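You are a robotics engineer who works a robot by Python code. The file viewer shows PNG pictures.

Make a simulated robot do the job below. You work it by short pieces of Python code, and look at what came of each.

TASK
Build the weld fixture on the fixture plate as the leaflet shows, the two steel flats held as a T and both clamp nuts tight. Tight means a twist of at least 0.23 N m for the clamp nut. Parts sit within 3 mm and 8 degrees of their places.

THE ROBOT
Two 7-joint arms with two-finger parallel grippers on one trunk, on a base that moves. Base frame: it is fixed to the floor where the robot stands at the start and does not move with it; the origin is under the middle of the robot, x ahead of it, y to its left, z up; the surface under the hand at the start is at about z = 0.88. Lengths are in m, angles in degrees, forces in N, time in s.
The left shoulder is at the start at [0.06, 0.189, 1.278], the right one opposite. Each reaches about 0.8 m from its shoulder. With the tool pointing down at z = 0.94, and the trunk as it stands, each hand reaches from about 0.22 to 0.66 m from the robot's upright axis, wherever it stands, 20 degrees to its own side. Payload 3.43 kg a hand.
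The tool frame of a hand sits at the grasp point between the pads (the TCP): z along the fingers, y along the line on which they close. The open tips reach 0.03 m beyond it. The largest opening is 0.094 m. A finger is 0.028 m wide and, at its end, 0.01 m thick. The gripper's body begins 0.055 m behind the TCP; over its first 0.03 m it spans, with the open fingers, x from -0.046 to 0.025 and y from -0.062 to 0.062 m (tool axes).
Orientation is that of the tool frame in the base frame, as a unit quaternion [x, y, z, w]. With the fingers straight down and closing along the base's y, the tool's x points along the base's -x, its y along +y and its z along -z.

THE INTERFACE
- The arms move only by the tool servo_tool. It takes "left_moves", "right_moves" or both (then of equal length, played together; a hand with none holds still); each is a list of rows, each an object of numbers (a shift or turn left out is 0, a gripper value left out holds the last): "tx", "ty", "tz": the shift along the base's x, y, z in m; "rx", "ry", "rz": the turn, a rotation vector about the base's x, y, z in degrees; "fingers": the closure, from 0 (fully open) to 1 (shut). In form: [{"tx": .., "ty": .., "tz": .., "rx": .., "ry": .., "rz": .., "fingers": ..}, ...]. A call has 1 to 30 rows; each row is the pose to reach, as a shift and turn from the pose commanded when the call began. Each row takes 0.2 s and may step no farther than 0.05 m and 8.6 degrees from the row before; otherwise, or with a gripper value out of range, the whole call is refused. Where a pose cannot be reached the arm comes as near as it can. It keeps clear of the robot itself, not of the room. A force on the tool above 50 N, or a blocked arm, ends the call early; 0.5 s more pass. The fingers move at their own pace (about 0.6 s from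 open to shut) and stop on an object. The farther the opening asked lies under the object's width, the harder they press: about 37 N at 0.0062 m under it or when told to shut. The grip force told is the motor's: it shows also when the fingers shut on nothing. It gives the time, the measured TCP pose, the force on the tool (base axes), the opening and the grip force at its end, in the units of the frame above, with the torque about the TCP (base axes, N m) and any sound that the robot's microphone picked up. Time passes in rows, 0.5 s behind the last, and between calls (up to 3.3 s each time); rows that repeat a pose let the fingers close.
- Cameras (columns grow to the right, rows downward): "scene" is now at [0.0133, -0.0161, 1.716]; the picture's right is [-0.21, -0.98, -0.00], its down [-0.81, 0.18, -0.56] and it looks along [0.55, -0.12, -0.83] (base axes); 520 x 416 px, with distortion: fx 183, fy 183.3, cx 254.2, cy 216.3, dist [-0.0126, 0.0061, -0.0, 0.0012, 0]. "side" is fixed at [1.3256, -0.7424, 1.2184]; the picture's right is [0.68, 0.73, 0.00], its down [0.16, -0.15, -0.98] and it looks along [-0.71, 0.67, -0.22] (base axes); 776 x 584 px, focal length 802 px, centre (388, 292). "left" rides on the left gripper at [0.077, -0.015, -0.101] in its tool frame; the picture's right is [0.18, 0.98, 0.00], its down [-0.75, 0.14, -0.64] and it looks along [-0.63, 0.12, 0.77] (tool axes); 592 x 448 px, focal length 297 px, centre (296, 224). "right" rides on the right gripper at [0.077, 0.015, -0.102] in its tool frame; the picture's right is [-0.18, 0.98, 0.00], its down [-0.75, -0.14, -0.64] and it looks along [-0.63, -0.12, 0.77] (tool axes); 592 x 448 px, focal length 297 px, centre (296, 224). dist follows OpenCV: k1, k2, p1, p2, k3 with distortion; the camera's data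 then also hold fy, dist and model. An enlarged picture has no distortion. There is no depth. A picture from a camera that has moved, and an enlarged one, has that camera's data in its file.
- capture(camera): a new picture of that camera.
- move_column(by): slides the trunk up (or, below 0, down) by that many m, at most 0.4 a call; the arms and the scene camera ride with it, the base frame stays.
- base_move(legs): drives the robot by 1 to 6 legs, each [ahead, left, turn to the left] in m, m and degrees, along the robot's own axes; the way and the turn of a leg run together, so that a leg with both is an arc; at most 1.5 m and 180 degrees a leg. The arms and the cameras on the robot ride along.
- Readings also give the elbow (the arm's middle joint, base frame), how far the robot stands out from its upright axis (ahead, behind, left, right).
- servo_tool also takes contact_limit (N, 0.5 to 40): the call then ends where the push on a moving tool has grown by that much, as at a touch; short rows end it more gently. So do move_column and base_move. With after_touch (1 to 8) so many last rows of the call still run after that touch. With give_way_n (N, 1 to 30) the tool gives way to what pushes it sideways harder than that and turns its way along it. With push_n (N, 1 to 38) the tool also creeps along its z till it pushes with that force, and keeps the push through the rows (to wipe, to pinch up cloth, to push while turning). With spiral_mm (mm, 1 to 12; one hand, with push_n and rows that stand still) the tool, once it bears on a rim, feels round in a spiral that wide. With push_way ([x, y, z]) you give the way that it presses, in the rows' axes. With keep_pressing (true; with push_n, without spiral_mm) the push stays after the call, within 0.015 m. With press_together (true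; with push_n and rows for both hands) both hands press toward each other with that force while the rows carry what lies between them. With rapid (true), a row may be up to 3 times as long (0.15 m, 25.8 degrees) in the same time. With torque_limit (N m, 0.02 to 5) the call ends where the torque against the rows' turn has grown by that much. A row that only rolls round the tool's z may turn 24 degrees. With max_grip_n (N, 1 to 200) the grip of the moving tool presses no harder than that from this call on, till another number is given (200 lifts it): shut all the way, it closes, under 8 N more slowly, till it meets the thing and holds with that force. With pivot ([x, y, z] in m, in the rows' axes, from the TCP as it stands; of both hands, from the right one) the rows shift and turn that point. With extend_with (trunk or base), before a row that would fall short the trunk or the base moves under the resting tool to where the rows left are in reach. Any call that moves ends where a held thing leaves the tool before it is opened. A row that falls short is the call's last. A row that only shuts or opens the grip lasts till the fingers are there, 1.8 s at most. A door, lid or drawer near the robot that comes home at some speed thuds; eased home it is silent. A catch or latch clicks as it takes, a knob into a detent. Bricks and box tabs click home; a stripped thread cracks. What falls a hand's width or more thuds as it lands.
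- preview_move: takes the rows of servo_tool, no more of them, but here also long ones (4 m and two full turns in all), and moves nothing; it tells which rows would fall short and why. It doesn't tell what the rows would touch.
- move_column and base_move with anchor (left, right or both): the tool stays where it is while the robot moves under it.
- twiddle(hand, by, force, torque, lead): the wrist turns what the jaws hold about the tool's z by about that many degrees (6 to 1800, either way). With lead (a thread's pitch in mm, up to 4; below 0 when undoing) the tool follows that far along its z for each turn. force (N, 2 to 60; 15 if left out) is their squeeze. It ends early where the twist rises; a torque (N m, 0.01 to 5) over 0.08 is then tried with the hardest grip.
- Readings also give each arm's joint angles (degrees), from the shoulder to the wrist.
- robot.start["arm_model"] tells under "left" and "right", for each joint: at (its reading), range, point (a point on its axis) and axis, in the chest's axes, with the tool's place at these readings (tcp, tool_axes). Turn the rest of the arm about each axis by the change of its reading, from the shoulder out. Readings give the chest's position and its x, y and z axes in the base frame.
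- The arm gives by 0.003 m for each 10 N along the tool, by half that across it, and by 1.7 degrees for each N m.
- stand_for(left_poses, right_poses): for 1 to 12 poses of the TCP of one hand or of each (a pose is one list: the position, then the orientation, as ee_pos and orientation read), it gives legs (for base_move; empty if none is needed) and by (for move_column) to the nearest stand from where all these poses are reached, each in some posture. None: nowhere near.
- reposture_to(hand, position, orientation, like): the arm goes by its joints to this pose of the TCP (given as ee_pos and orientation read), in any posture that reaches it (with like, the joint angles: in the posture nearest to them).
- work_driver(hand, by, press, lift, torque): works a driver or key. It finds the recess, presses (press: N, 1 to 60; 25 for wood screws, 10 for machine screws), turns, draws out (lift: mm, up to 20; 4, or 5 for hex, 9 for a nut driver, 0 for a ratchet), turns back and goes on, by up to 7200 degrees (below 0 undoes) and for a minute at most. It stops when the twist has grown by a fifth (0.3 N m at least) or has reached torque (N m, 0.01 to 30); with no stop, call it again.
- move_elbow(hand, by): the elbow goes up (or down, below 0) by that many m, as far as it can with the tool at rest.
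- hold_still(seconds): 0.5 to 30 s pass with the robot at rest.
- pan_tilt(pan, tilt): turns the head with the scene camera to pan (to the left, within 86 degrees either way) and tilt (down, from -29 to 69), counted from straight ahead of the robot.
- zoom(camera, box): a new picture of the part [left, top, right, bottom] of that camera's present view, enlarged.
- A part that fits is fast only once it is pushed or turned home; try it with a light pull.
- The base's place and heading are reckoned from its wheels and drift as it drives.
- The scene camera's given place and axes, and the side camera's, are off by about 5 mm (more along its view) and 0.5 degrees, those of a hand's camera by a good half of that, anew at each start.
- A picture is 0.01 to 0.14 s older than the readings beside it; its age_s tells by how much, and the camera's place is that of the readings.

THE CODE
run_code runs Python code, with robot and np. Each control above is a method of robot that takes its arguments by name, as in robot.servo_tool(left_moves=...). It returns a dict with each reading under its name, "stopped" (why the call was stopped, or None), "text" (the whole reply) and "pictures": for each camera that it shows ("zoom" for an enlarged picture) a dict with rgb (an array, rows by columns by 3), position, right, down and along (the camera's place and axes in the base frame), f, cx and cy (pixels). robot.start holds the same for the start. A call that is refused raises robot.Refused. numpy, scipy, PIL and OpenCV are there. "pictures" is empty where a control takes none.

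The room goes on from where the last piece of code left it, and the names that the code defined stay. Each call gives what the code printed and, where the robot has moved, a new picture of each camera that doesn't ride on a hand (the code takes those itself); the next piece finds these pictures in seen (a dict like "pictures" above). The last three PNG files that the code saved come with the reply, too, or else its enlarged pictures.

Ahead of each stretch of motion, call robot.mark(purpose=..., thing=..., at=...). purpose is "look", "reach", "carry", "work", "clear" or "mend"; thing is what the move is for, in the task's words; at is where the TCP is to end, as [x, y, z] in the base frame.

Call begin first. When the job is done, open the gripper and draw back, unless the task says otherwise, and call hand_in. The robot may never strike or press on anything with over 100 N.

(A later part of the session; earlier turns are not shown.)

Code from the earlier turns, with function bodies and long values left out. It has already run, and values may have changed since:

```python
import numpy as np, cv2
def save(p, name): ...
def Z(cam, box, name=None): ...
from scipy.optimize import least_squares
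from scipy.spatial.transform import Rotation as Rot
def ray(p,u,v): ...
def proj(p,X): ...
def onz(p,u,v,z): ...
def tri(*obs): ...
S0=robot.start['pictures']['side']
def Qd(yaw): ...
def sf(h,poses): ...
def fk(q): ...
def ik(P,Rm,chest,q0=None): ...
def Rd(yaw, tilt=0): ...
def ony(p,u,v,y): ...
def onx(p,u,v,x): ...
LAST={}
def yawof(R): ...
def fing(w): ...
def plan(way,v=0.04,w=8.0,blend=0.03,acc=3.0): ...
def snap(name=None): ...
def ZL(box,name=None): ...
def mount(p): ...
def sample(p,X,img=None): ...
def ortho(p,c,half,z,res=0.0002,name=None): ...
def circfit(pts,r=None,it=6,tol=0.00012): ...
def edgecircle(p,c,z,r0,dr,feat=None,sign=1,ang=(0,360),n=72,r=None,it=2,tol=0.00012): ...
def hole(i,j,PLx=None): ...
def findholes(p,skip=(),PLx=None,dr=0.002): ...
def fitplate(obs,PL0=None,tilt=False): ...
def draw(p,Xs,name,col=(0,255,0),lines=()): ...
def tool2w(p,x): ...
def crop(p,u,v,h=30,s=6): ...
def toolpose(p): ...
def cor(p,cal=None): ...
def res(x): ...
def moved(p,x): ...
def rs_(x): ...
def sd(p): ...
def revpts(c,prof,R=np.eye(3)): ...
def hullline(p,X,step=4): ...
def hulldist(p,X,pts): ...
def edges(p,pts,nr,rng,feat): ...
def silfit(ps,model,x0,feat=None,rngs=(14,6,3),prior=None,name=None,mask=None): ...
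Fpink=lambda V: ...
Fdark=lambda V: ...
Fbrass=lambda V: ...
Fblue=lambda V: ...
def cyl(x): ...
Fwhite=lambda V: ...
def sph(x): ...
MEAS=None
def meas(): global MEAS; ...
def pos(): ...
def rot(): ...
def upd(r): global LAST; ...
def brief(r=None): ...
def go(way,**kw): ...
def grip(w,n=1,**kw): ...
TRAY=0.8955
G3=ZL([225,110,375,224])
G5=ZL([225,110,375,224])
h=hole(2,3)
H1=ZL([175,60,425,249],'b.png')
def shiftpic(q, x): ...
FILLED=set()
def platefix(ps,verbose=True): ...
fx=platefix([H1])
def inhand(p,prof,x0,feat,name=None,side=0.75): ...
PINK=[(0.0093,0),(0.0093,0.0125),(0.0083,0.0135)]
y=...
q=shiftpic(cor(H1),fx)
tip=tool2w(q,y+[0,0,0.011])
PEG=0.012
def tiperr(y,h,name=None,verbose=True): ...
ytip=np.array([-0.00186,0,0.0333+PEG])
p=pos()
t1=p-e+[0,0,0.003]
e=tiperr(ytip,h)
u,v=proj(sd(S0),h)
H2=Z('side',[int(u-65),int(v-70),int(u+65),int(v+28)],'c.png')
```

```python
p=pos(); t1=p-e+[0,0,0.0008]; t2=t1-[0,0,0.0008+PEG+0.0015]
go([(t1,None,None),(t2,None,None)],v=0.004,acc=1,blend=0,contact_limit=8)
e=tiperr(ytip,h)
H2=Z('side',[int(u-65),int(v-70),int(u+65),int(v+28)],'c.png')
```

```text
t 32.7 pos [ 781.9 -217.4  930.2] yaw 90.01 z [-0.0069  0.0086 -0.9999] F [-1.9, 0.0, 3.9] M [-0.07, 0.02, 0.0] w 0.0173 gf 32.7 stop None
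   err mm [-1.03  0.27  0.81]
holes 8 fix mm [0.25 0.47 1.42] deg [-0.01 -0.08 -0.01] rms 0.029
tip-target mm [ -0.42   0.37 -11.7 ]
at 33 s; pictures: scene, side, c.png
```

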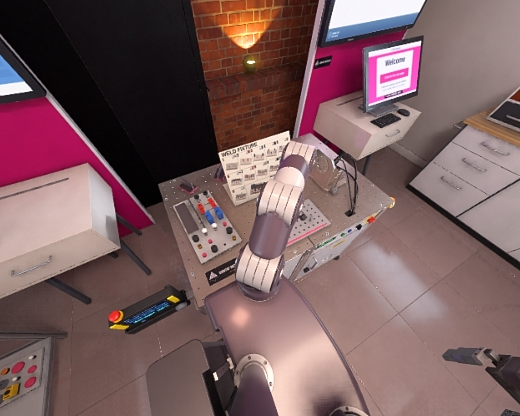

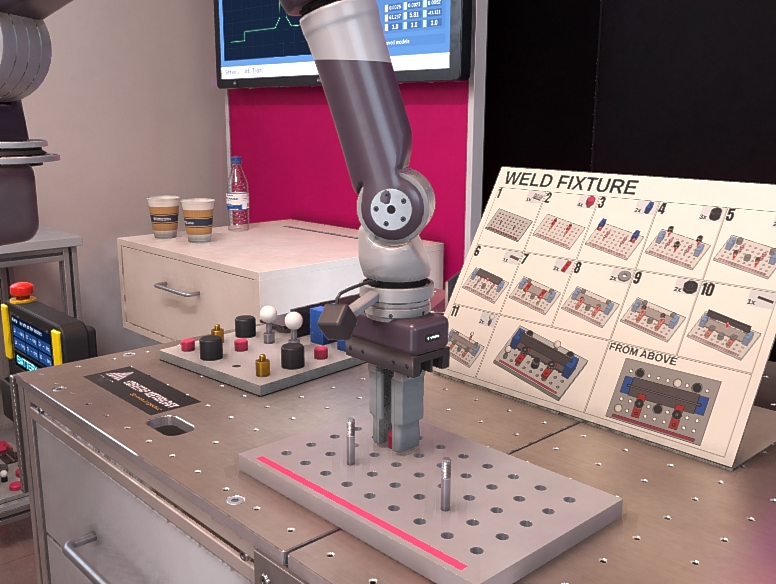

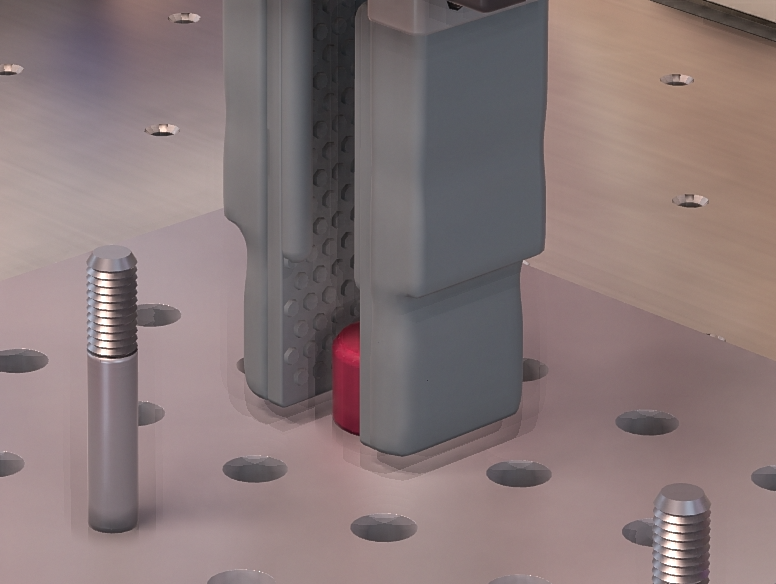

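```python
OBS={
'V1':dict(pink4=(101,139),brassA=(204,114),blackA=(312,78),blackB=(127,252),pink3=(216,218),ball1=(328,210),ball2=(334,313),pink2=(146,334),brassB=(164,420),blackC=(245,402),b2pm=(419,322),b2pp=(524,296),b2mp=(528,250),webpm=(403,215),fpm=(401,131)),
'T1':dict(pink4=(108,299),brassA=(282,206),blackA=(449,163),blackB=(245,283),pink3=(425,299),ball1=(587.5,143.5),pink2=(395,392),brassB=(552,385),blackC=(733,331)),
'T2':dict(ball1=(111,234),ball2=(261,272.5),blackC=(255,419),pink1=(423,434),brassB=(75,474),b2mm=(358,201),b2pm=(436,219),b2pp=(588,182),b2mp=(514,165),b1mm=(519,238),b1pm=(601,259),b1pp=(752,218),b1mp=(676,201),webmm=(243,204),webpm=(254,207),fpm=(205,307),fmm=(60,266)),
'U2':dict(pink3=(89,65),ball1=(181,93),ball2=(235,258),pink2=(22,207),brassB=(59,348),blackC=(181,357),pink1=(313,359),b2mm=(332,244),b2pm=(349,316),b2pp=(484,328),b2mp=(474,259),b1mm=(367,384),webmm=(291,135),webpm=(293,148),fpm=(338,40)),
'U1':dict(s2mm=(51,62),s2mp=(297,114),s2pp=(284,193),s2pm=(50,145),s2stud=(151,126),s2heel=(250,147),s1mm=(75,296),s1mp=(292,317),s1pp=(287,379),s1pm=(77,361),s1heel=(111,333),s1stud=(201,341),w2=(376,187),w1=(359,345),n2=(486,202),n1=(459,360)),
'T3':dict(s1heel=(352,309),s1stud=(432,286),s1mm=(286,308),s1pm=(357,321),s1pp=(545,270),s1mp=(472,258),w2=(410,238),w1=(572,273),n2=(495,203),n1=(654,237),s2heel=(284,232),s2pp=(345,233),webpp=(405,63)),
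'V2':dict(s2stud=(334,271),s2heel=(408,260),s1heel=(275,426),s1stud=(343,409),w2=(494,251),w1=(461,372),n1=(549,357),webpm=(83,290),fpm=(79,187),fmm=(79,24),s2mm=(266,253),s2pm=(257,310),s2pp=(431,282),s2mp=(446,227)),
'U3':dict(webpp=(549,178),webmp=(548,165),fpp=(521,88),fpm=(55,33),webpm=(20,121),webmm=(19,110),b1pm=(92,360),b1mm=(80,314)),
'CT':dict(fmp=(83,340),fpp=(73,281),fpm=(297,218),fmm=(313,274),ball1=(335,173),ball2=(318,125),pink1=(302,96),pink2=(414,114),pink3=(384,174),pink4=(454,209),n1=(49,157),n2=(57,208),w1=(85,151),w2=(96,201),s1stud=(140,132),s1heel=(171,124),s2stud=(170,189),s2heel=(139,194)),
'Q1':dict(pink2=(287,153)),'Q4':dict(pink4=(415,192),blackB=(152,202)),'Q5':dict(ball2=(277,346)),'Q3':dict(brassB=(121,183)),
}
grp=dict(V1=0,V2=0,U1=1,U2=1,U3=1,CT=2)
PIC={k:globals()[k] for k in OBS}
def camof(k,x):
    if k in grp: return moved(PIC[k],x[6*grp[k]:6*grp[k]+6])
    return sd(PIC[k]) if k[0]=='T' else cor(PIC[k])
names=sorted({n for d in OBS.values() for n in d}); multi=[n for n in names if sum(n in d for d in OBS.values())>1]
def pts(x):
    cams={k:camof(k,x) for k in OBS}; out={};res=[]
    for n in multi:
        ob=[(cams[k],*d[n]) for k,d in OBS.items() if n in d]
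        X,e=tri(*ob); out[n]=X
        for p_,u,v in ob: res.append(np.cross(X-p_['position'],ray(p_,u,v))*1000)
    return out,np.concatenate(res)
x0=np.tile([-0.012,0.008,0,0,0,0.5],3)
sb=least_squares(lambda x:pts(x)[1],x0,x_scale=np.tile([1e-3]*3+[.1]*3,3),loss='soft_l1',f_scale=0.2); BX=sb.x
TP,rr=pts(BX); print(np.sqrt(np.mean(rr**2)))
for n in multi: print(n,np.round(TP[n]*1000,1))
print('fmp',onz(camof('CT',BX),83,340,TP['fpm'][2]))
```

```text
0.2810793490265136
b1mm [479.9 -45.3 945.4]
b1pm [506.5 -43.  945.2]
b2mm [424.5 -50.3 944.9]
b2mp [420.3   0.9 944.9]
b2pm [451.  -47.9 945.1]
b2pp [445.5   3.7 944.9]
ball1 [387.1 -96.1 937.7]
ball2 [440.4 -91.  937.8]
blackA [ 332.3 -101.1  923. ]
blackB [ 395.7 -195.3  923.1]
blackC [ 496.8 -134.6  922.4]
brassA [ 338.4 -151.2  922.2]
brassB [ 502.3 -185.   921.7]
fmm [308.8 -59.5 907.8]
fpm [365.4 -54.6 907.8]
fpp [344.8 150.8 912. ]
n1 [474.3 165.2 909.5]
n2 [419.5 160.3 909.5]
pink1 [492.9 -85.1 908.8]
pink2 [ 449.3 -189.8  908.8]
pink3 [ 391.3 -145.4  908.8]
pink4 [ 342.9 -200.7  909.3]
s1heel [485.6  46.8 913.3]
s1mm [474.8  34.7 913.4]
s1mp [467.7 105.6 912.7]
s1pm [498.2  36.4 914.5]
s1pp [490.9 107.9 913.5]
s1stud [482.5  77.  913.2]
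s2heel [416.7  85.2 913. ]
s2mm [404.3  25.8 911.3]
s2mp [405.4  97.8 911. ]
s2pm [427.4  26.2 913.5]
s2pp [427.8  97.5 913.2]
s2stud [416.2  55.7 912.4]
w1 [477.  131.2 905.8]
w2 [422.2 125.6 905.7]
webmm [391.5 -60.4 939.7]
webpm [395.5 -60.2 940. ]
webpp [372.7 170.1 939.2]
fmp [0.2917 0.1461 0.9078]
at 33 s; pictures: none, as the robot has not moved
```

```python
FILLED.add((2,3))
CMD_p=MEAS[0]-np.array([-0.0011,-0.0003,0.0006])
CMD_R=Rot.from_rotvec([0.007,0.002,0])*Rot.from_matrix(Rd(90)); print(CMD_R.as_matrix()[:,2])
def pos(): return CMD_p.copy()
def rot(): return CMD_R
def send(rows,learn=0.0,**kw):
    global CMD_p,CMD_R
    assert len(rows)<=30,len(rows)
    r=upd(robot.servo_tool(left_moves=rows,**kw)); L=rows[-1]
    CMD_p=CMD_p+np.array([L.get(k,0) for k in('tx','ty','tz')]); CMD_R=Rot.from_rotvec(np.radians([L.get(k,0) for k in('rx','ry','rz')]))*CMD_R
    brief(r); e=MEAS[0]-CMD_p; er=(Rot.from_matrix(MEAS[1])*CMD_R.inv()).as_rotvec()
    print('   meas-cmd mm',np.round(e*1000,2),'deg',np.round(np.degrees(er),2))
    if r['stopped'] or any(k in kw for k in ('push_n','give_way_n','pivot')):
        CMD_p=MEAS[0].copy()
        if np.linalg.norm(er)>0.015: CMD_R=Rot.from_matrix(MEAS[1])
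    elif learn:
        CMD_p=CMD_p+learn*e; CMD_R=Rot.from_rotvec(learn*er)*CMD_R
    return r
def go(way,v=0.04,w=8.0,blend=0.03,acc=3.0,pre=None,learn=0.0,**kw):
    if pre is not None:
        w0=LAST['left_gripper_width']; LAST['left_gripper_width']=pre
        rows=[dict(fingers=fing(pre))]+plan(way,v,w,blend,acc); LAST['left_gripper_width']=w0
    else: rows=plan(way,v,w,blend,acc)
    return send(rows,learn,**kw)
def grip(w,**kw): return send([dict(fingers=fing(w))],**kw)
ZC=1.005
def reach(thing,tgt,R,w,zc=ZC,via=(),v=0.04):
    p=pos(); robot.mark(purpose='reach',thing=thing,at=[float(x) for x in tgt])
    way=[([p[0],p[1],max(zc,p[2])],None,None)]+list(via)+[([tgt[0],tgt[1],zc],R,w),(tgt,R,w)]
    return go(way,v=v,blend=0.025,learn=0.25)
def release(thing,w):
    robot.mark(purpose='clear',thing=thing,at=pos().tolist()); return grip(w)
def sidezoom(X,name=None,hw=65,up=0.62):
    u,v=proj(sd(S0),X); hh=hw*584/776
    l=int(np.clip(u-hw,0,776-2*hw)); t=int(np.clip(v-2*hh*up,0,584-2*hh))
    return sd(Z('side',[l,t,l+2*hw,int(t+2*hh)],name))
release('pink rest button',0.032)
tgt=np.array([0.3912,-0.1455,TRAY+0.032])
reach('pink rest button',tgt,Rd(90),0.032)
G=ZL([225,110,375,224],'a.png')
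def pegat(G,prof,xy,feat,name=None):
    q=cor(G); y,a,b=silfit([q],lambda y:revpts([y[0],y[1],TRAY],prof),xy,feat,name=name); print('part-tcp mm',np.round((y-tool2w(q,[0,0,0.025])[:2])*1000,2),round(a,2),round(b,2)); return y-tool2w(q,[0,0,0.025])[:2]
d=pegat(G,PINK,tgt[:2],Fpink)
sidezoom(hole(2,3),'b.png');
```

```text
[-0.002  0.007 -1.   ]
t 33.7 pos [ 782.8 -216.5  931.1] yaw 90.01 z [-0.0073  0.0054 -1.    ] F [0.3, 0.3, -0.5] M [0.01, 0.02, 0.01] w 0.0324 gf 0.0 stop None
   meas-cmd mm [-0.23  0.68  1.56] deg [-0.09  0.3   0.01]
t 38.1 pos [ 391.2 -145.8  927.1] yaw 89.97 z [ 0.0021 -0.0014 -1.    ] F [-0.1, -0.7, 0.7] M [-0.04, 0.0, 0.0] w 0.0324 gf 0.1 stop None
   meas-cmd mm [ 0.05 -0.33 -0.43] deg [-0.08 -0.12 -0.03]
part-tcp mm [-0.22 -0.33] 0.64 0.74
at 38 s; pictures: scene, side, a.png, b.png
```

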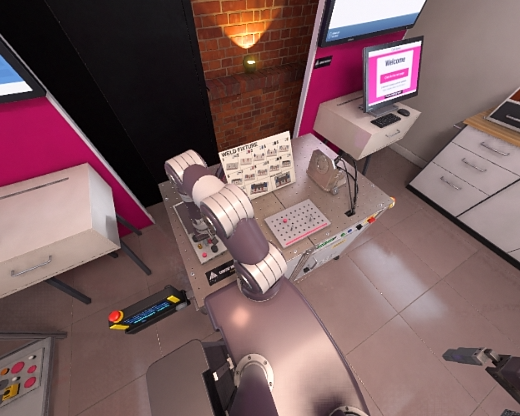

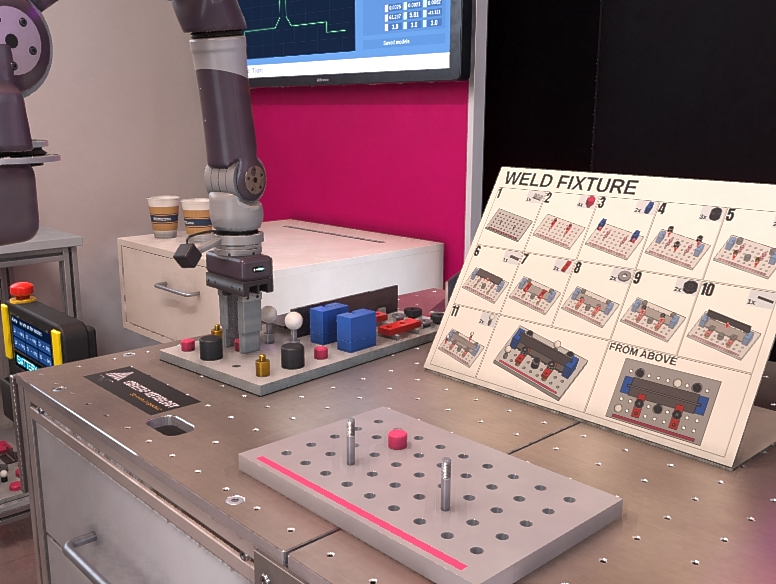

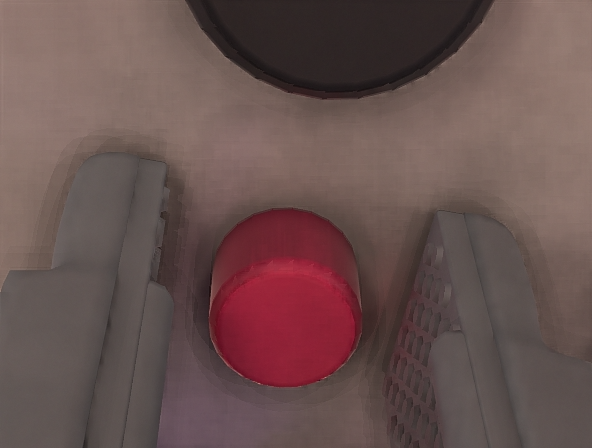

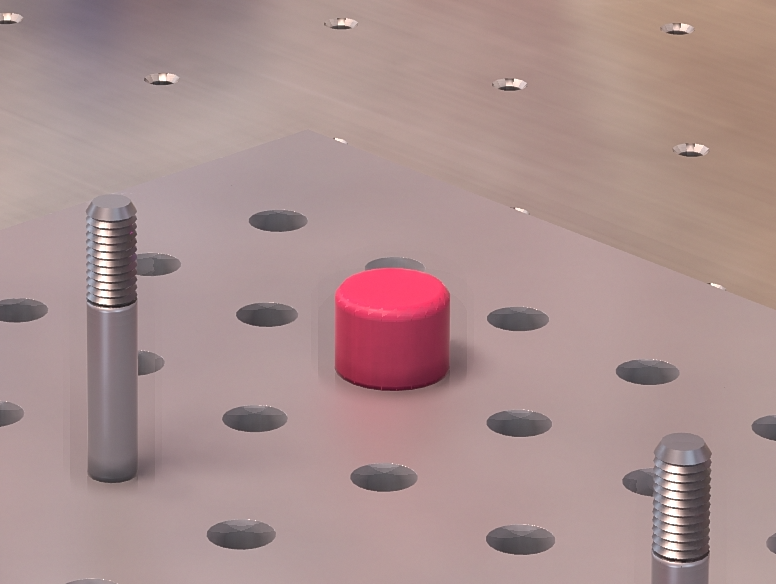

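```python
def pick(thing,width,prof,feat,name=None,side=0.75):
    robot.mark(purpose='reach',thing=thing,at=pos().tolist())
    z0=MEAS[0][2]-TRAY
    grip(max(0.0,width-0.012))
    G=ZL([200,100,400,290]); y,a,b=inhand(G,prof,[0,0,(z0+CMD_p[2]-TRAY)/2],feat,name=name,side=side); print('in hand mm',np.round(y*1000,2),round(a,2),round(b,2))
    return y
def carry(thing,y,h,R,gap=0.005,zc=ZC,via=(),v=0.04,peg=PEG):
    """y: the part's foot in the tool frame; ends with the peg's tip gap above h"""
    p=pos(); fin=h-R@y; t=fin+[0,0,peg+gap]
    robot.mark(purpose='carry',thing=thing,at=[float(x) for x in fin])
    return go([([p[0],p[1],zc],None,None)]+list(via)+[([t[0],t[1],zc],R,None),(t,R,None)],v=v,blend=0.025,learn=0.25)
def insert(y,h,peg=PEG,limit=8,over=0.0015):
    yt=y+[0,0,peg]; e=tiperr(yt,h)
    assert np.linalg.norm(e[:2])<0.004 and 0.001<e[2]<0.012
    p=pos(); t1=p-e+[0,0,0.001]; t2=t1-[0,0,0.001+peg+over]
    r=go([(t1,None,None),(t2,None,None)],v=0.004,acc=1,blend=0,contact_limit=limit)
    return tiperr(y,h)
y=pick('pink rest button',0.0186,PINK,Fpink,'a.png')
h=hole(2,2); carry('pink rest button',y,h,Rd(90))
tiperr(y+[0,0,PEG],h,'b.png'); sidezoom(h,'c.png');
```

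```text
t 38.7 pos [ 390.7 -145.3  927.5] yaw 90.04 z [ 0.0003 -0.0054 -1.    ] F [0.3, -0.4, 0.4] M [-0.02, 0.02, 0.01] w 0.017 gf 36.9 stop None
   meas-cmd mm [-0.52  0.33  0.09] deg [-0.29  0.01  0.04]
in hand mm [ 0.04 -0.17 31.75] 0.04 1.0
t 43.2 pos [ 783.3 -242.7  947. ] yaw 89.89 z [-0.0029 -0.0007 -1.    ] F [-0.7, 0.5, 0.0] M [0.01, 0.0, 0.01] w 0.017 gf 37.0 stop None
   meas-cmd mm [0.8  2.31 0.24] deg [-0.04  0.17 -0.11]
holes 10 fix mm [-1.02 -1.42 -0.25] deg [ 0.07 -0.04  0.11] rms 0.055
tip-target mm [-0.31  0.91  4.99]
at 43 s; pictures: scene, side, a.png, b.png, c.png
```

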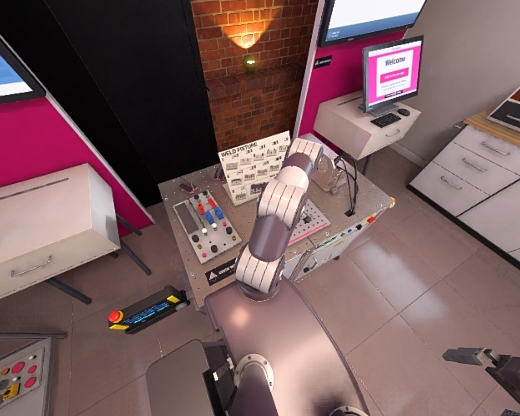

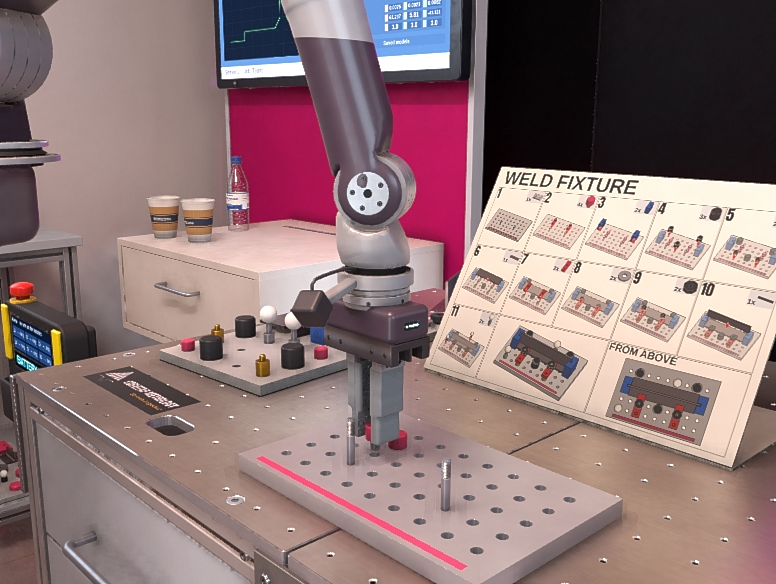

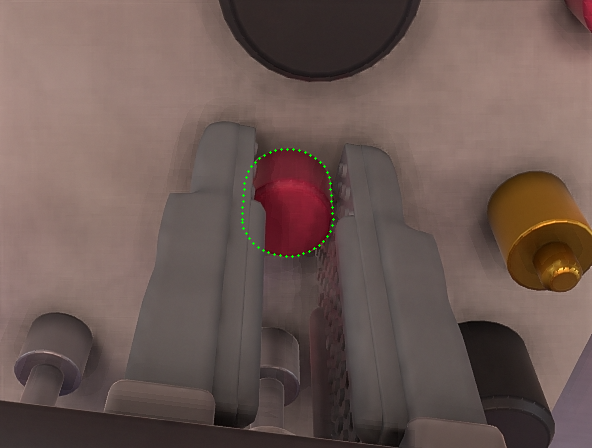

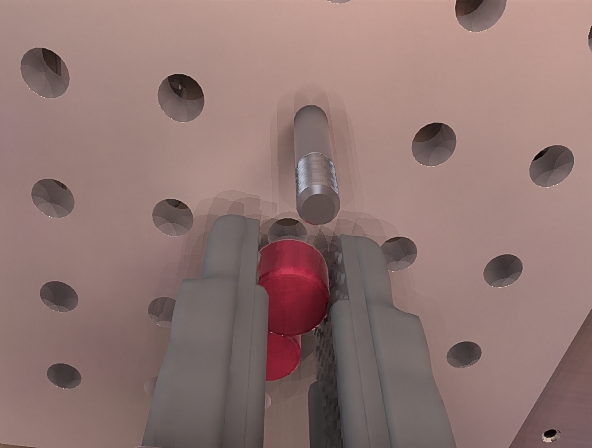

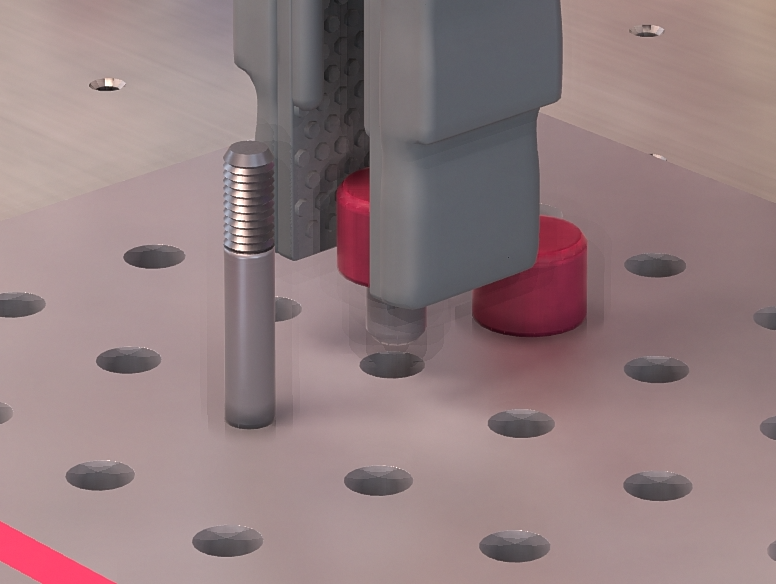

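```python
e=insert(y,h)
assert abs(e[2])<0.001
FILLED.add((2,2))
release('pink rest button',0.032)
tgt=np.array([0.3423,-0.2005,TRAY+0.032])
print(ik(tgt,Rd(90),np.array(LAST['chest position'])))
reach('pink rest button',tgt,Rd(90),0.032)
G=ZL([225,110,375,224],'a.png'); d=pegat(G,PINK,tgt[:2],Fpink)
assert abs(d[0])<0.0015 and abs(d[1])<0.003
y=pick('pink rest button',0.0186,PINK,Fpink)
h=hole(6,3); carry('pink rest button',y,h,Rd(90))
tiperr(y+[0,0,PEG],h,'b.png'); sidezoom(h,'c.png');
```

```text
holes 10 fix mm [-1.02 -1.42 -0.25] deg [ 0.07 -0.04  0.11] rms 0.052
tip-target mm [-0.31  0.91  4.99]
t 44.6 pos [ 782.6 -246.8  930.1] yaw 90.04 z [-0.0017  0.0021 -1.    ] F [0.6, 2.0, 1.9] M [0.03, -0.02, 0.0] w 0.017 gf 36.6 stop None
   meas-cmd mm [-0.39 -1.41  1.77] deg [0.13 0.05 0.07]
holes 8 fix mm [-0.38  1.12  0.24] deg [-0.04 -0.   -0.02] rms 0.035
tip-target mm [-0.3  -0.58  0.58]
t 45.1 pos [ 781.  -247.   928.5] yaw 89.94 z [-0.0008  0.0003 -1.    ] F [-1.0, 0.9, 2.5] M [-0.05, -0.04, 0.01] w 0.0318 gf 0.0 stop None
   meas-cmd mm [-1.98 -1.57  0.22] deg [ 0.03  0.01 -0.03]
(array([116.5661,  37.4441,  41.9893,  97.771 ,  -0.9801,   2.7524, -25.5926]), np.float64(0.028201485406289195))
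t 49.7 pos [ 342.  -200.8  926.2] yaw 89.95 z [ 0.0003  0.0009 -1.    ] F [0.0, 0.4, -0.4] M [-0.03, -0.02, -0.02] w 0.0321 gf 0.0 stop None
   meas-cmd mm [-0.3  -0.3  -1.34] deg [ 0.05 -0.02 -0.05]
part-tcp mm [-0.37 -0.5 ] 0.98 0.5
t 50.3 pos [ 342.6 -201.5  927.7] yaw 90.03 z [ 0.0004 -0.0004 -1.    ] F [-1.0, -0.1, 0.1] M [0.01, 0.0, -0.03] w 0.0169 gf 36.9 stop None
   meas-cmd mm [ 0.38 -0.88  0.5 ] deg [-0.04 -0.02  0.04]
in hand mm [-0.12  0.07 31.29] 0.21 0.97
t 55.6 pos [ 901. -214.  948.] yaw 90.05 z [ 0.0001  0.0014 -1.    ] F [-0.3, 0.7, -1.0] M [-0.05, 0.02, 0.03] w 0.0169 gf 36.8 stop None
   meas-cmd mm [-1.43  0.03  1.72] deg [ 0.08 -0.01  0.05]
holes 11 fix mm [ 0.24 -0.13 -0.25] deg [-0.01  0.02 -0.04] rms 0.051
tip-target mm [-1.2  -0.05  6.47]
at 56 s; pictures: scene, side, a.png, b.png, c.png
```

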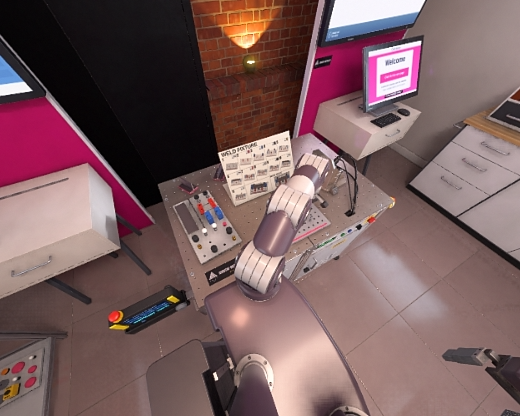

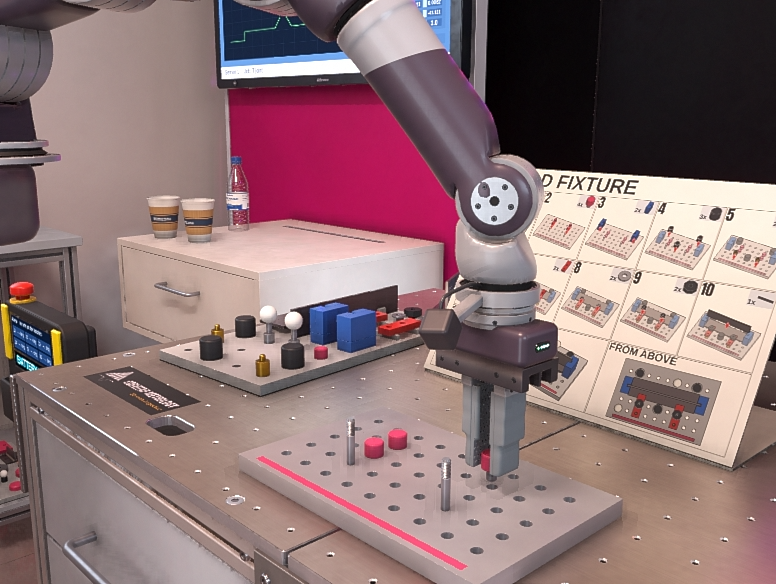

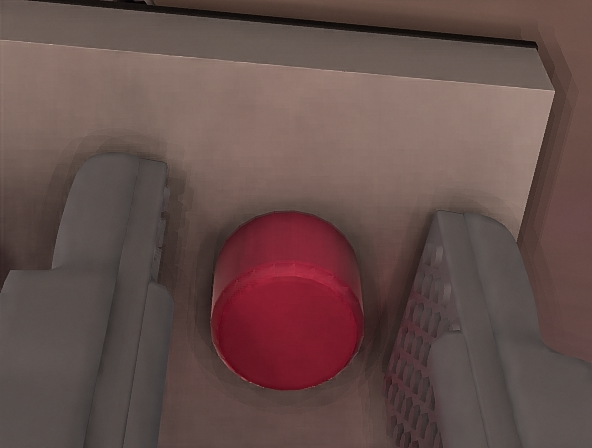

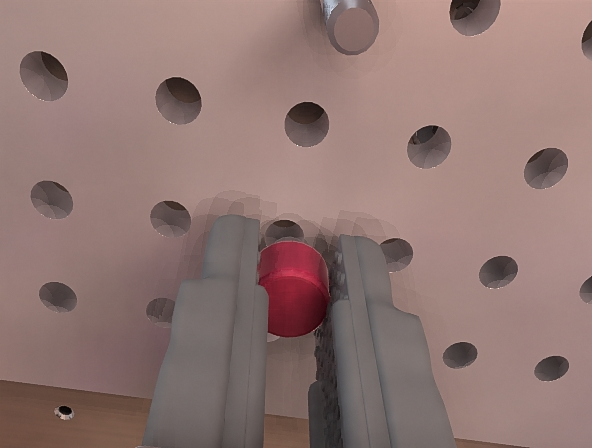

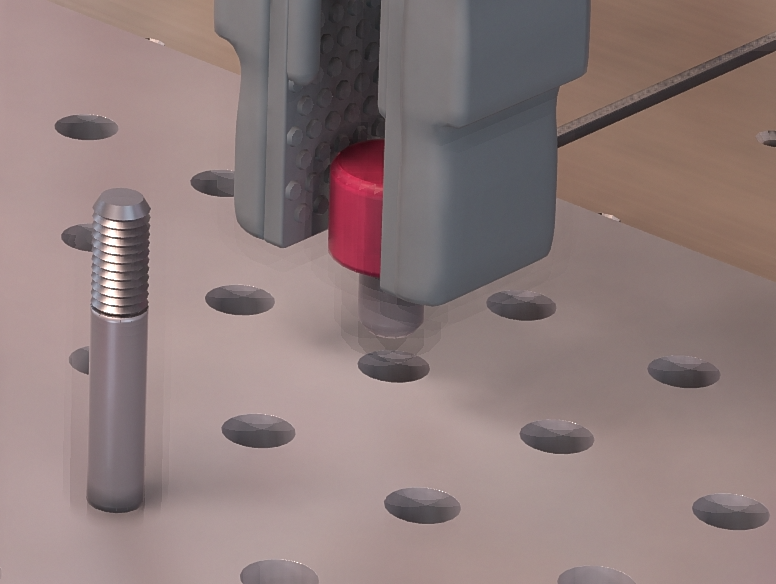

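```python
_send=send
def send(rows,learn=0.0,**kw): return _send(rows,learn*0.4,**kw)
e=insert(y,h,over=0.001)
assert abs(e[2])<0.0012
FILLED.add((6,3))
release('pink rest button',0.032)
tgt=np.array([0.4927,-0.0852,TRAY+0.033])
reach('pink rest button',tgt,Rd(90),0.032)
G=ZL([225,110,375,224],'a.png'); d=pegat(G,PINK,tgt[:2],Fpink)
assert abs(d[0])<0.0015 and abs(d[1])<0.003
y=pick('pink rest button',0.0186,PINK,Fpink)
GB=[snap(),ZL([200,200,400,351])]
h=hole(6,2); carry('pink rest button',y,h,Rd(90))
tiperr(y+[0,0,PEG],h,'b.png'); sidezoom(h,'c.png');
```

```text
holes 11 fix mm [ 0.25 -0.13 -0.25] deg [-0.01  0.02 -0.04] rms 0.05
tip-target mm [-1.2  -0.05  6.47]
t 57.1 pos [ 902.7 -214.6  929.4] yaw 90.03 z [ 0.0007  0.0027 -1.    ] F [0.2, 0.0, 5.1] M [-0.01, 0.08, 0.01] w 0.0169 gf 37.2 stop None
   meas-cmd mm [-0.5  -0.7   2.15] deg [ 0.13 -0.04  0.02]
holes 8 fix mm [-0.11  0.14  0.73] deg [-0.03 -0.01 -0.04] rms 0.035
tip-target mm [ 0.26 -0.43  0.84]
t 58.5 pos [ 903.8 -214.6  929.4] yaw 89.87 z [-0.0015 -0.0012 -1.    ] F [0.8, -0.2, 0.5] M [0.01, -0.03, 0.01] w 0.0321 gf 0.0 stop None
   meas-cmd mm [ 0.6  -0.64  2.18] deg [-0.09  0.09 -0.14]
t 63.2 pos [492.1 -85.5 927.5] yaw 89.97 z [-0.001  -0.0013 -1.    ] F [0.0, -0.1, 0.9] M [-0.01, -0.02, 0.02] w 0.0321 gf 0.0 stop None
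   meas-cmd mm [-0.56 -0.32 -0.99] deg [-0.08  0.06 -0.03]
part-tcp mm [1.27 0.69] 0.6 0.73
t 64.0 pos [492.2 -85.3 927.5] yaw 89.96 z [-0.001  -0.0024 -1.    ] F [1.4, 1.0, -0.8] M [-0.01, -0.06, -0.01] w 0.017 gf 36.8 stop None
   meas-cmd mm [-0.4  -0.1  -0.87] deg [-0.13  0.05 -0.03]
in hand mm [-1.16 -0.11 32.14] 0.19 0.97
t 68.4 pos [ 902.4 -246.2  946.5] yaw 89.94 z [-0.0038 -0.0011 -1.    ] F [-0.7, -0.1, 0.1] M [0.01, 0.02, -0.01] w 0.017 gf 37.3 stop None
   meas-cmd mm [-0.11 -1.16 -0.67] deg [-0.07  0.22 -0.06]
holes 11 fix mm [-0.01  0.27  0.65] deg [-0.   -0.1   0.06] rms 0.06
tip-target mm [-0.21 -0.94  4.98]
at 68 s; pictures: scene, side, a.png, b.png, c.png
```

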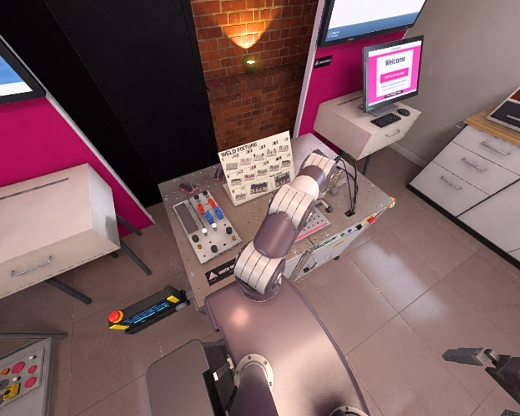

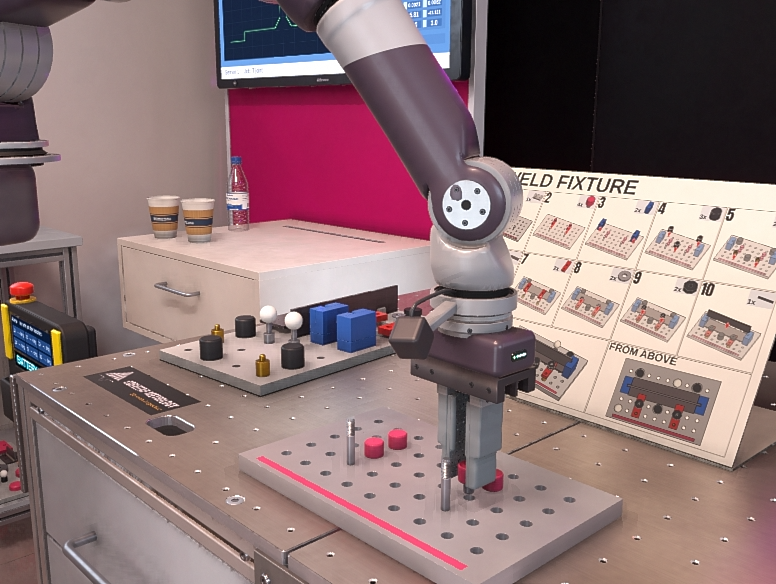

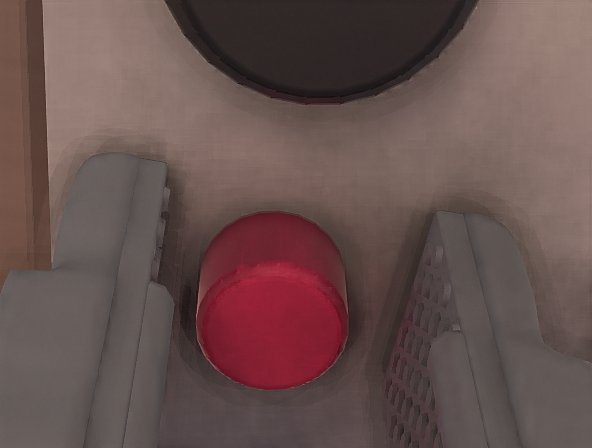

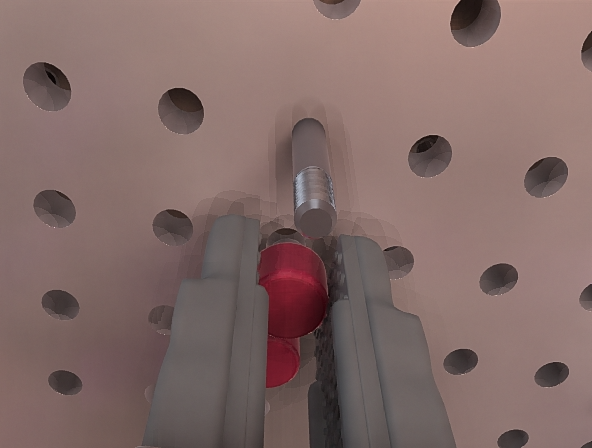

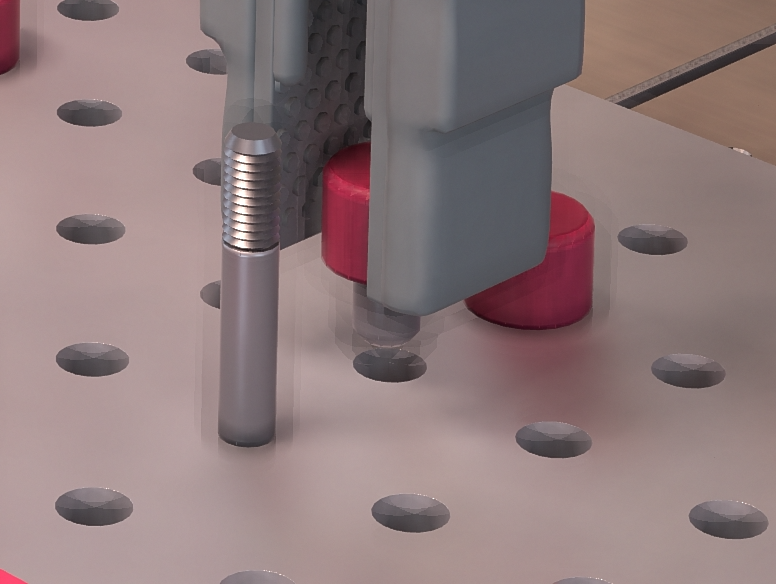

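```python
e=insert(y,h,over=0.001)
assert abs(e[2])<0.0012
FILLED.add((6,2))
CH=np.array(LAST['chest position']); print(CH,LAST['chest axes'])
def ikw(P,Rm,dz=0,dxy=(0,0)):
    Rc=Rot.from_euler('z',0.9,degrees=True).as_matrix()
    q,e=ik(Rc.T@(np.array(P)-CH-[dxy[0],dxy[1],dz]),Rc.T@Rm,np.zeros(3)); return np.round(q,0),round(e,1)
for nm,P,R_ in [('blue8',hole(8,2.5)+[0,0,0.056],Rd(90)),('blue8 hi',hole(8,2.5)+[0,0,0.075],Rd(90)),('blue8 hi2',hole(8,2.5)+[0,0,0.11],Rd(90)),('black74',hole(7,4)+[0,0,0.034],Rd(90)),('black74 hi',hole(7,4)+[0,0,0.09],Rd(90)),('web',[0.383,0.055,0.95],Rd(95)),('web hi',[0.383,0.055,1.0],Rd(95)),('strap1',[0.483,0.072,0.93],Rd(95)),('strap1 hi',[0.483,0.072,0.97],Rd(95)),('strap2',[0.416,0.06,0.93],Rd(90)),('n1',[0.474,0.158,0.928],Rd(90,15)),('n2',[0.42,0.153,0.928],Rd(95,15))]:
    print(nm,ikw(P,R_))
print(hole(8,2.5))
```

```text
holes 11 fix mm [-0.01  0.27  0.66] deg [-0.   -0.1   0.06] rms 0.058
tip-target mm [-0.21 -0.94  4.99]
t 70.0 pos [ 902.8 -244.1  930. ] yaw 89.91 z [-0.0006 -0.0014 -1.    ] F [0.6, -0.1, 3.7] M [-0.02, 0.0, 0.01] w 0.017 gf 36.6 stop None
   meas-cmd mm [0.04 0.1  0.92] deg [-0.07  0.01 -0.08]
holes 8 fix mm [-0.51 -0.8   0.29] deg [0.01 0.   0.1 ] rms 0.038
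tip-target mm [-0.29  0.09  0.15]
[ 0.422  -0.6645  1.2805] [[0.9999, 0.0152, -0.0013], [-0.0152, 0.9999, -0.0003], [0.0013, 0.0003, 1.0]]
blue8 (array([26., 72., 17., 40., -0., 52., 63.]), np.float64(0.0))
blue8 hi (array([26., 68., 20., 40., -0., 53., 63.]), np.float64(0.0))
blue8 hi2 (array([26., 67.,  9., 52., -0., 53., 63.]), np.float64(0.0))
black74 (array([32., 72., 25., 30., -0., 52., 57.]), np.float64(0.0))
black74 hi (array([32., 65., 19., 44., -0., 52., 57.]), np.float64(0.0))
web (array([99., 74.,  8., 50., -0., 48., -5.]), np.float64(0.0))
web hi (array([99., 66.,  9., 55., -0., 50., -5.]), np.float64(0.0))
strap1 (array([89., 76., 21., 29., -0., 54.,  6.]), np.float64(0.0))
strap1 hi (array([89., 69., 19., 39., -0., 53.,  6.]), np.float64(0.0))
strap2 (array([96., 71., 31., 24., -0., 54., -7.]), np.float64(0.0))
n1 (array([ 89., 105., -12.,  20.,   0.,  52.,  -0.]), np.float64(5.0))
n2 (array([ 94., 105., -12.,  20.,   0.,  52.,  -0.]), np.float64(3.0))
[ 0.9625 -0.2283  0.898 ]
at 70 s; pictures: scene, side, 180_zoom.png, 183_zoom.png
```

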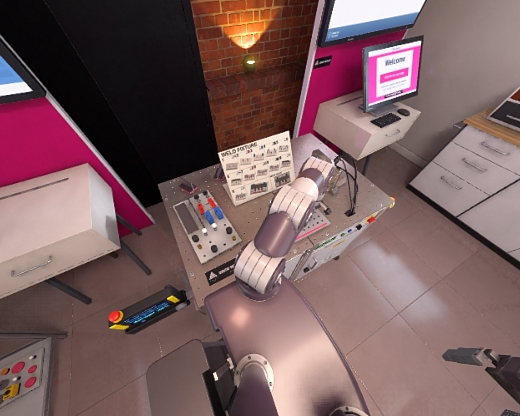

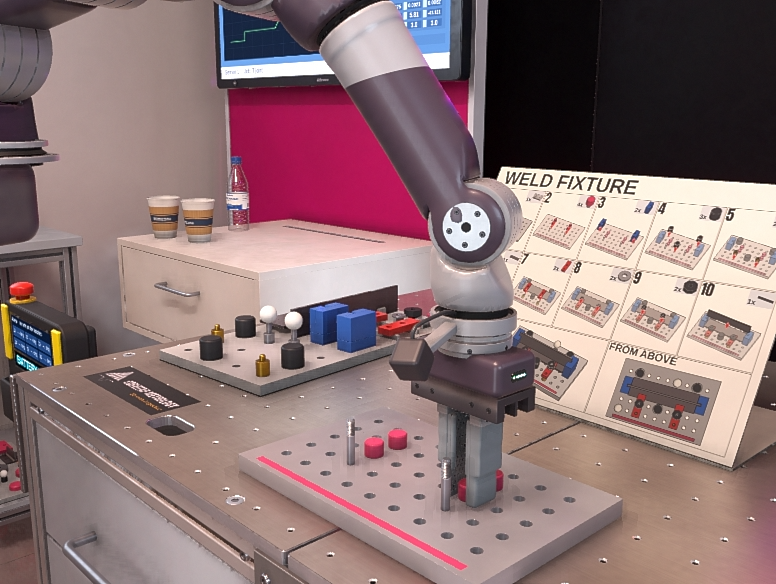

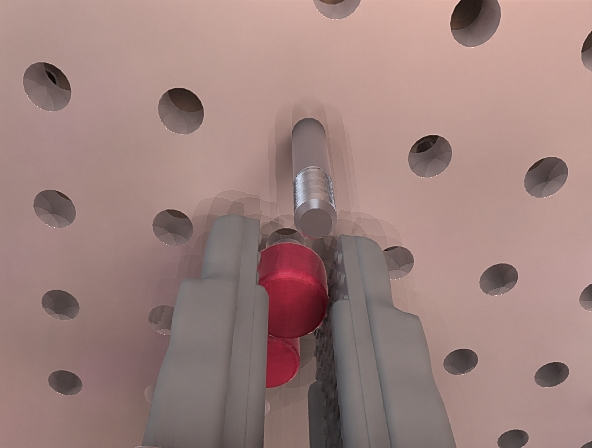

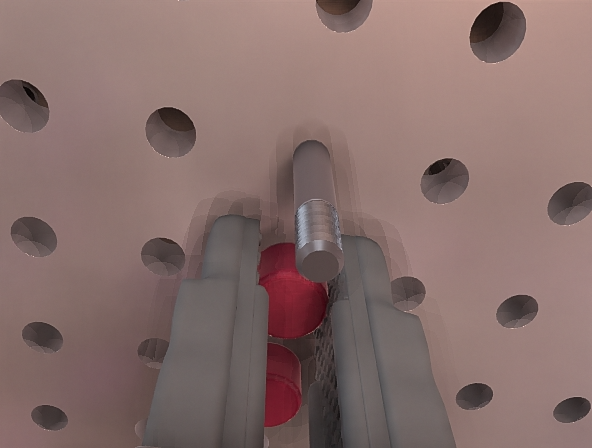

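```python
def boxpts(c,yaw,dx,dy,z0,z1,R=None):
    Rz=Rot.from_euler('z',yaw,degrees=True).as_matrix()
    L=np.array([[sx*dx/2,sy*dy/2,z] for sx in(-1,1) for sy in(-1,1) for z in(z0,z1)])@Rz.T
    return np.array(c)+(L if R is None else L@R.T)
B1=sidezoom([0.47,-0.02,0.92],'a.png',hw=50,up=0.5)
ps=[B1,camof('CT',BX)]
x,a,b=silfit([B1],lambda x:boxpts([x[0],x[1],TRAY],x[2],x[3],x[4],0,x[5]),[0.4907,-0.0183,5.3,0.0267,0.052,0.0495],Fblue,rngs=(8,4,3),name='b.png',prior=lambda x:np.array([(x[2]-5.3)/0.3,(x[3]-0.0267)/0.0005,(x[4]-0.052)/0.0005]),mask=lambda p,pts,nr:(nr[:,0]>0.3)|(nr[:,1]>0.3))
print(x*1000,a,b)
x2,a,b=silfit([camof('U2',BX),camof('V1',BX)],lambda x:boxpts([x[0],x[1],TRAY],x[2],x[3],x[4],0,x[5]),[0.4353,-0.0234,5.3,0.0267,0.052,0.0495],Fblue,rngs=(8,4,3),name='c.png')
print(x2*1000,a,b)
```

```text
[ 489.5734  -18.2387 5679.3652   26.5831   51.3995   49.8178] 0.15774812215465772 0.9664429530201343
[ 435.9288  -23.7859 5340.2604   25.9196   51.3044   49.9935] 0.31936012493503085 0.7391304347826086
at 70 s; pictures: a.png, b.png, c.png
```

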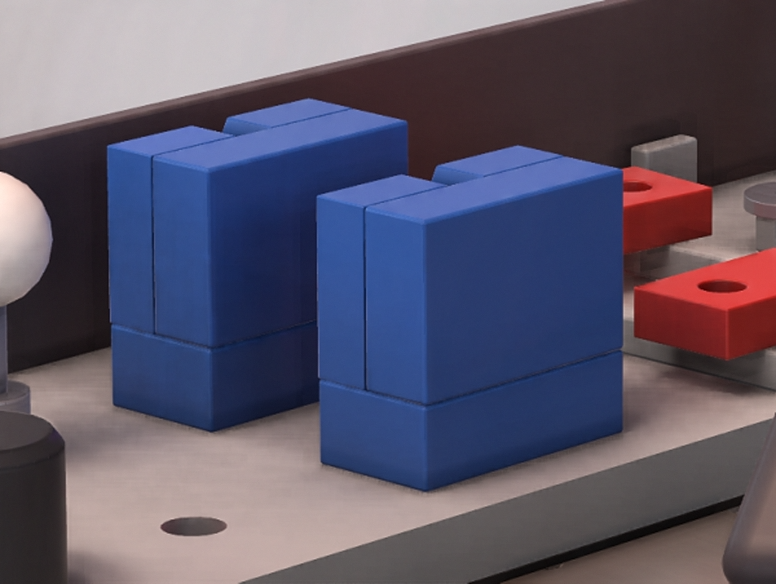

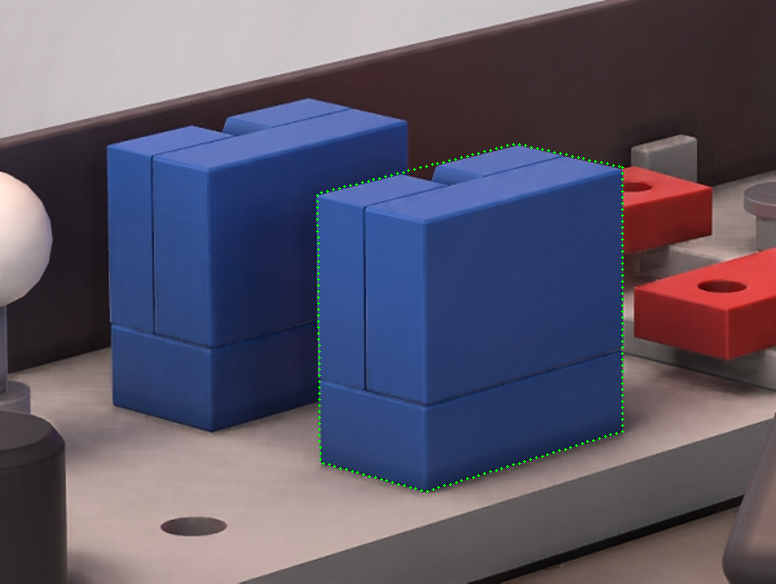

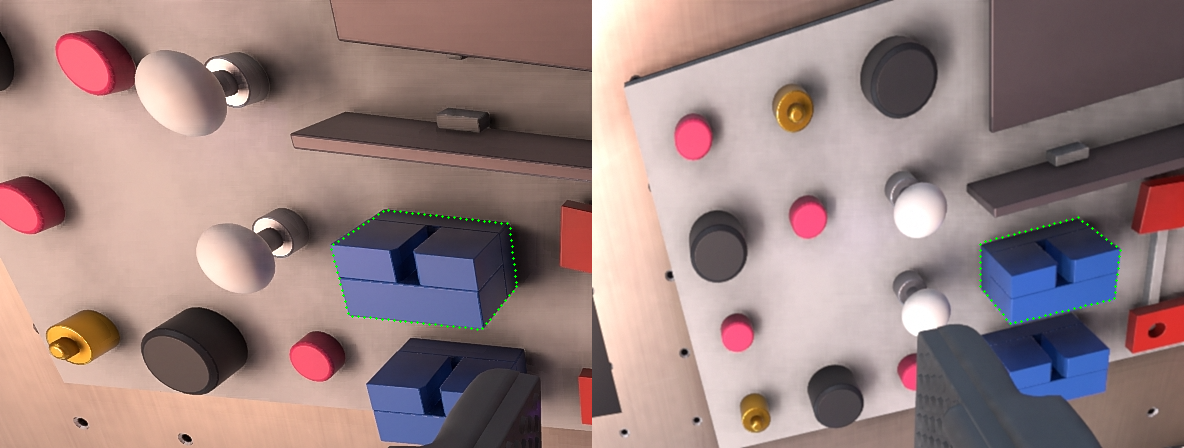

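```python
release('pink rest button',0.032)
tgt=np.array([0.4900,-0.0183,TRAY+0.056])
reach('blue slotted block',tgt,Rd(95.4),0.041,zc=1.015,via=[([0.6,-0.13,1.015],Rd(94),0.041)])
G=ZL([176,90,416,310],'a.png')
BLK=(0.0262,0.0514,0.050)
def blockat(G,y0,name=None,pri=(0.003,0.003,0.0005,2)):
    q=cor(G); Fl=np.diag([1,-1,-1.])
    model=lambda y: boxpts(tool2w(q,y[:3]),90+y[3],BLK[0],BLK[1],0,BLK[2],q['R']@Fl)
    y,a,b=silfit([q],model,y0,Fblue,rngs=(10,5,3),name=name,prior=lambda y:(y-np.array(y0))/np.array(pri)); print('block in tool frame',np.round(y[:3]*1000,2),round(y[3],2),round(a,2),round(b,2)); return y
yb=blockat(G,[0,0,0.056,0],'b.png')
```

```text
t 70.6 pos [ 901.3 -245.2  928.7] yaw 90.06 z [-0.0024 -0.0021 -1.    ] F [-0.5, 0.0, 0.6] M [0.0, 0.0, 0.0] w 0.032 gf 0.1 stop None
   meas-cmd mm [-1.44 -1.01 -0.41] deg [-0.11  0.12  0.06]
t 75.4 pos [490.7 -20.7 951.4] yaw 95.53 z [ 0.0025  0.0023 -1.    ] F [0.0, -0.6, -0.5] M [0.01, -0.01, 0.03] w 0.0412 gf 0.1 stop None
   meas-cmd mm [ 0.7  -2.4  -0.08] deg [ 0.13 -0.14  0.13]
block in tool frame [-2.3   0.67 56.84] -0.21 0.36 0.73
at 75 s; pictures: scene, side, a.png, b.png
```

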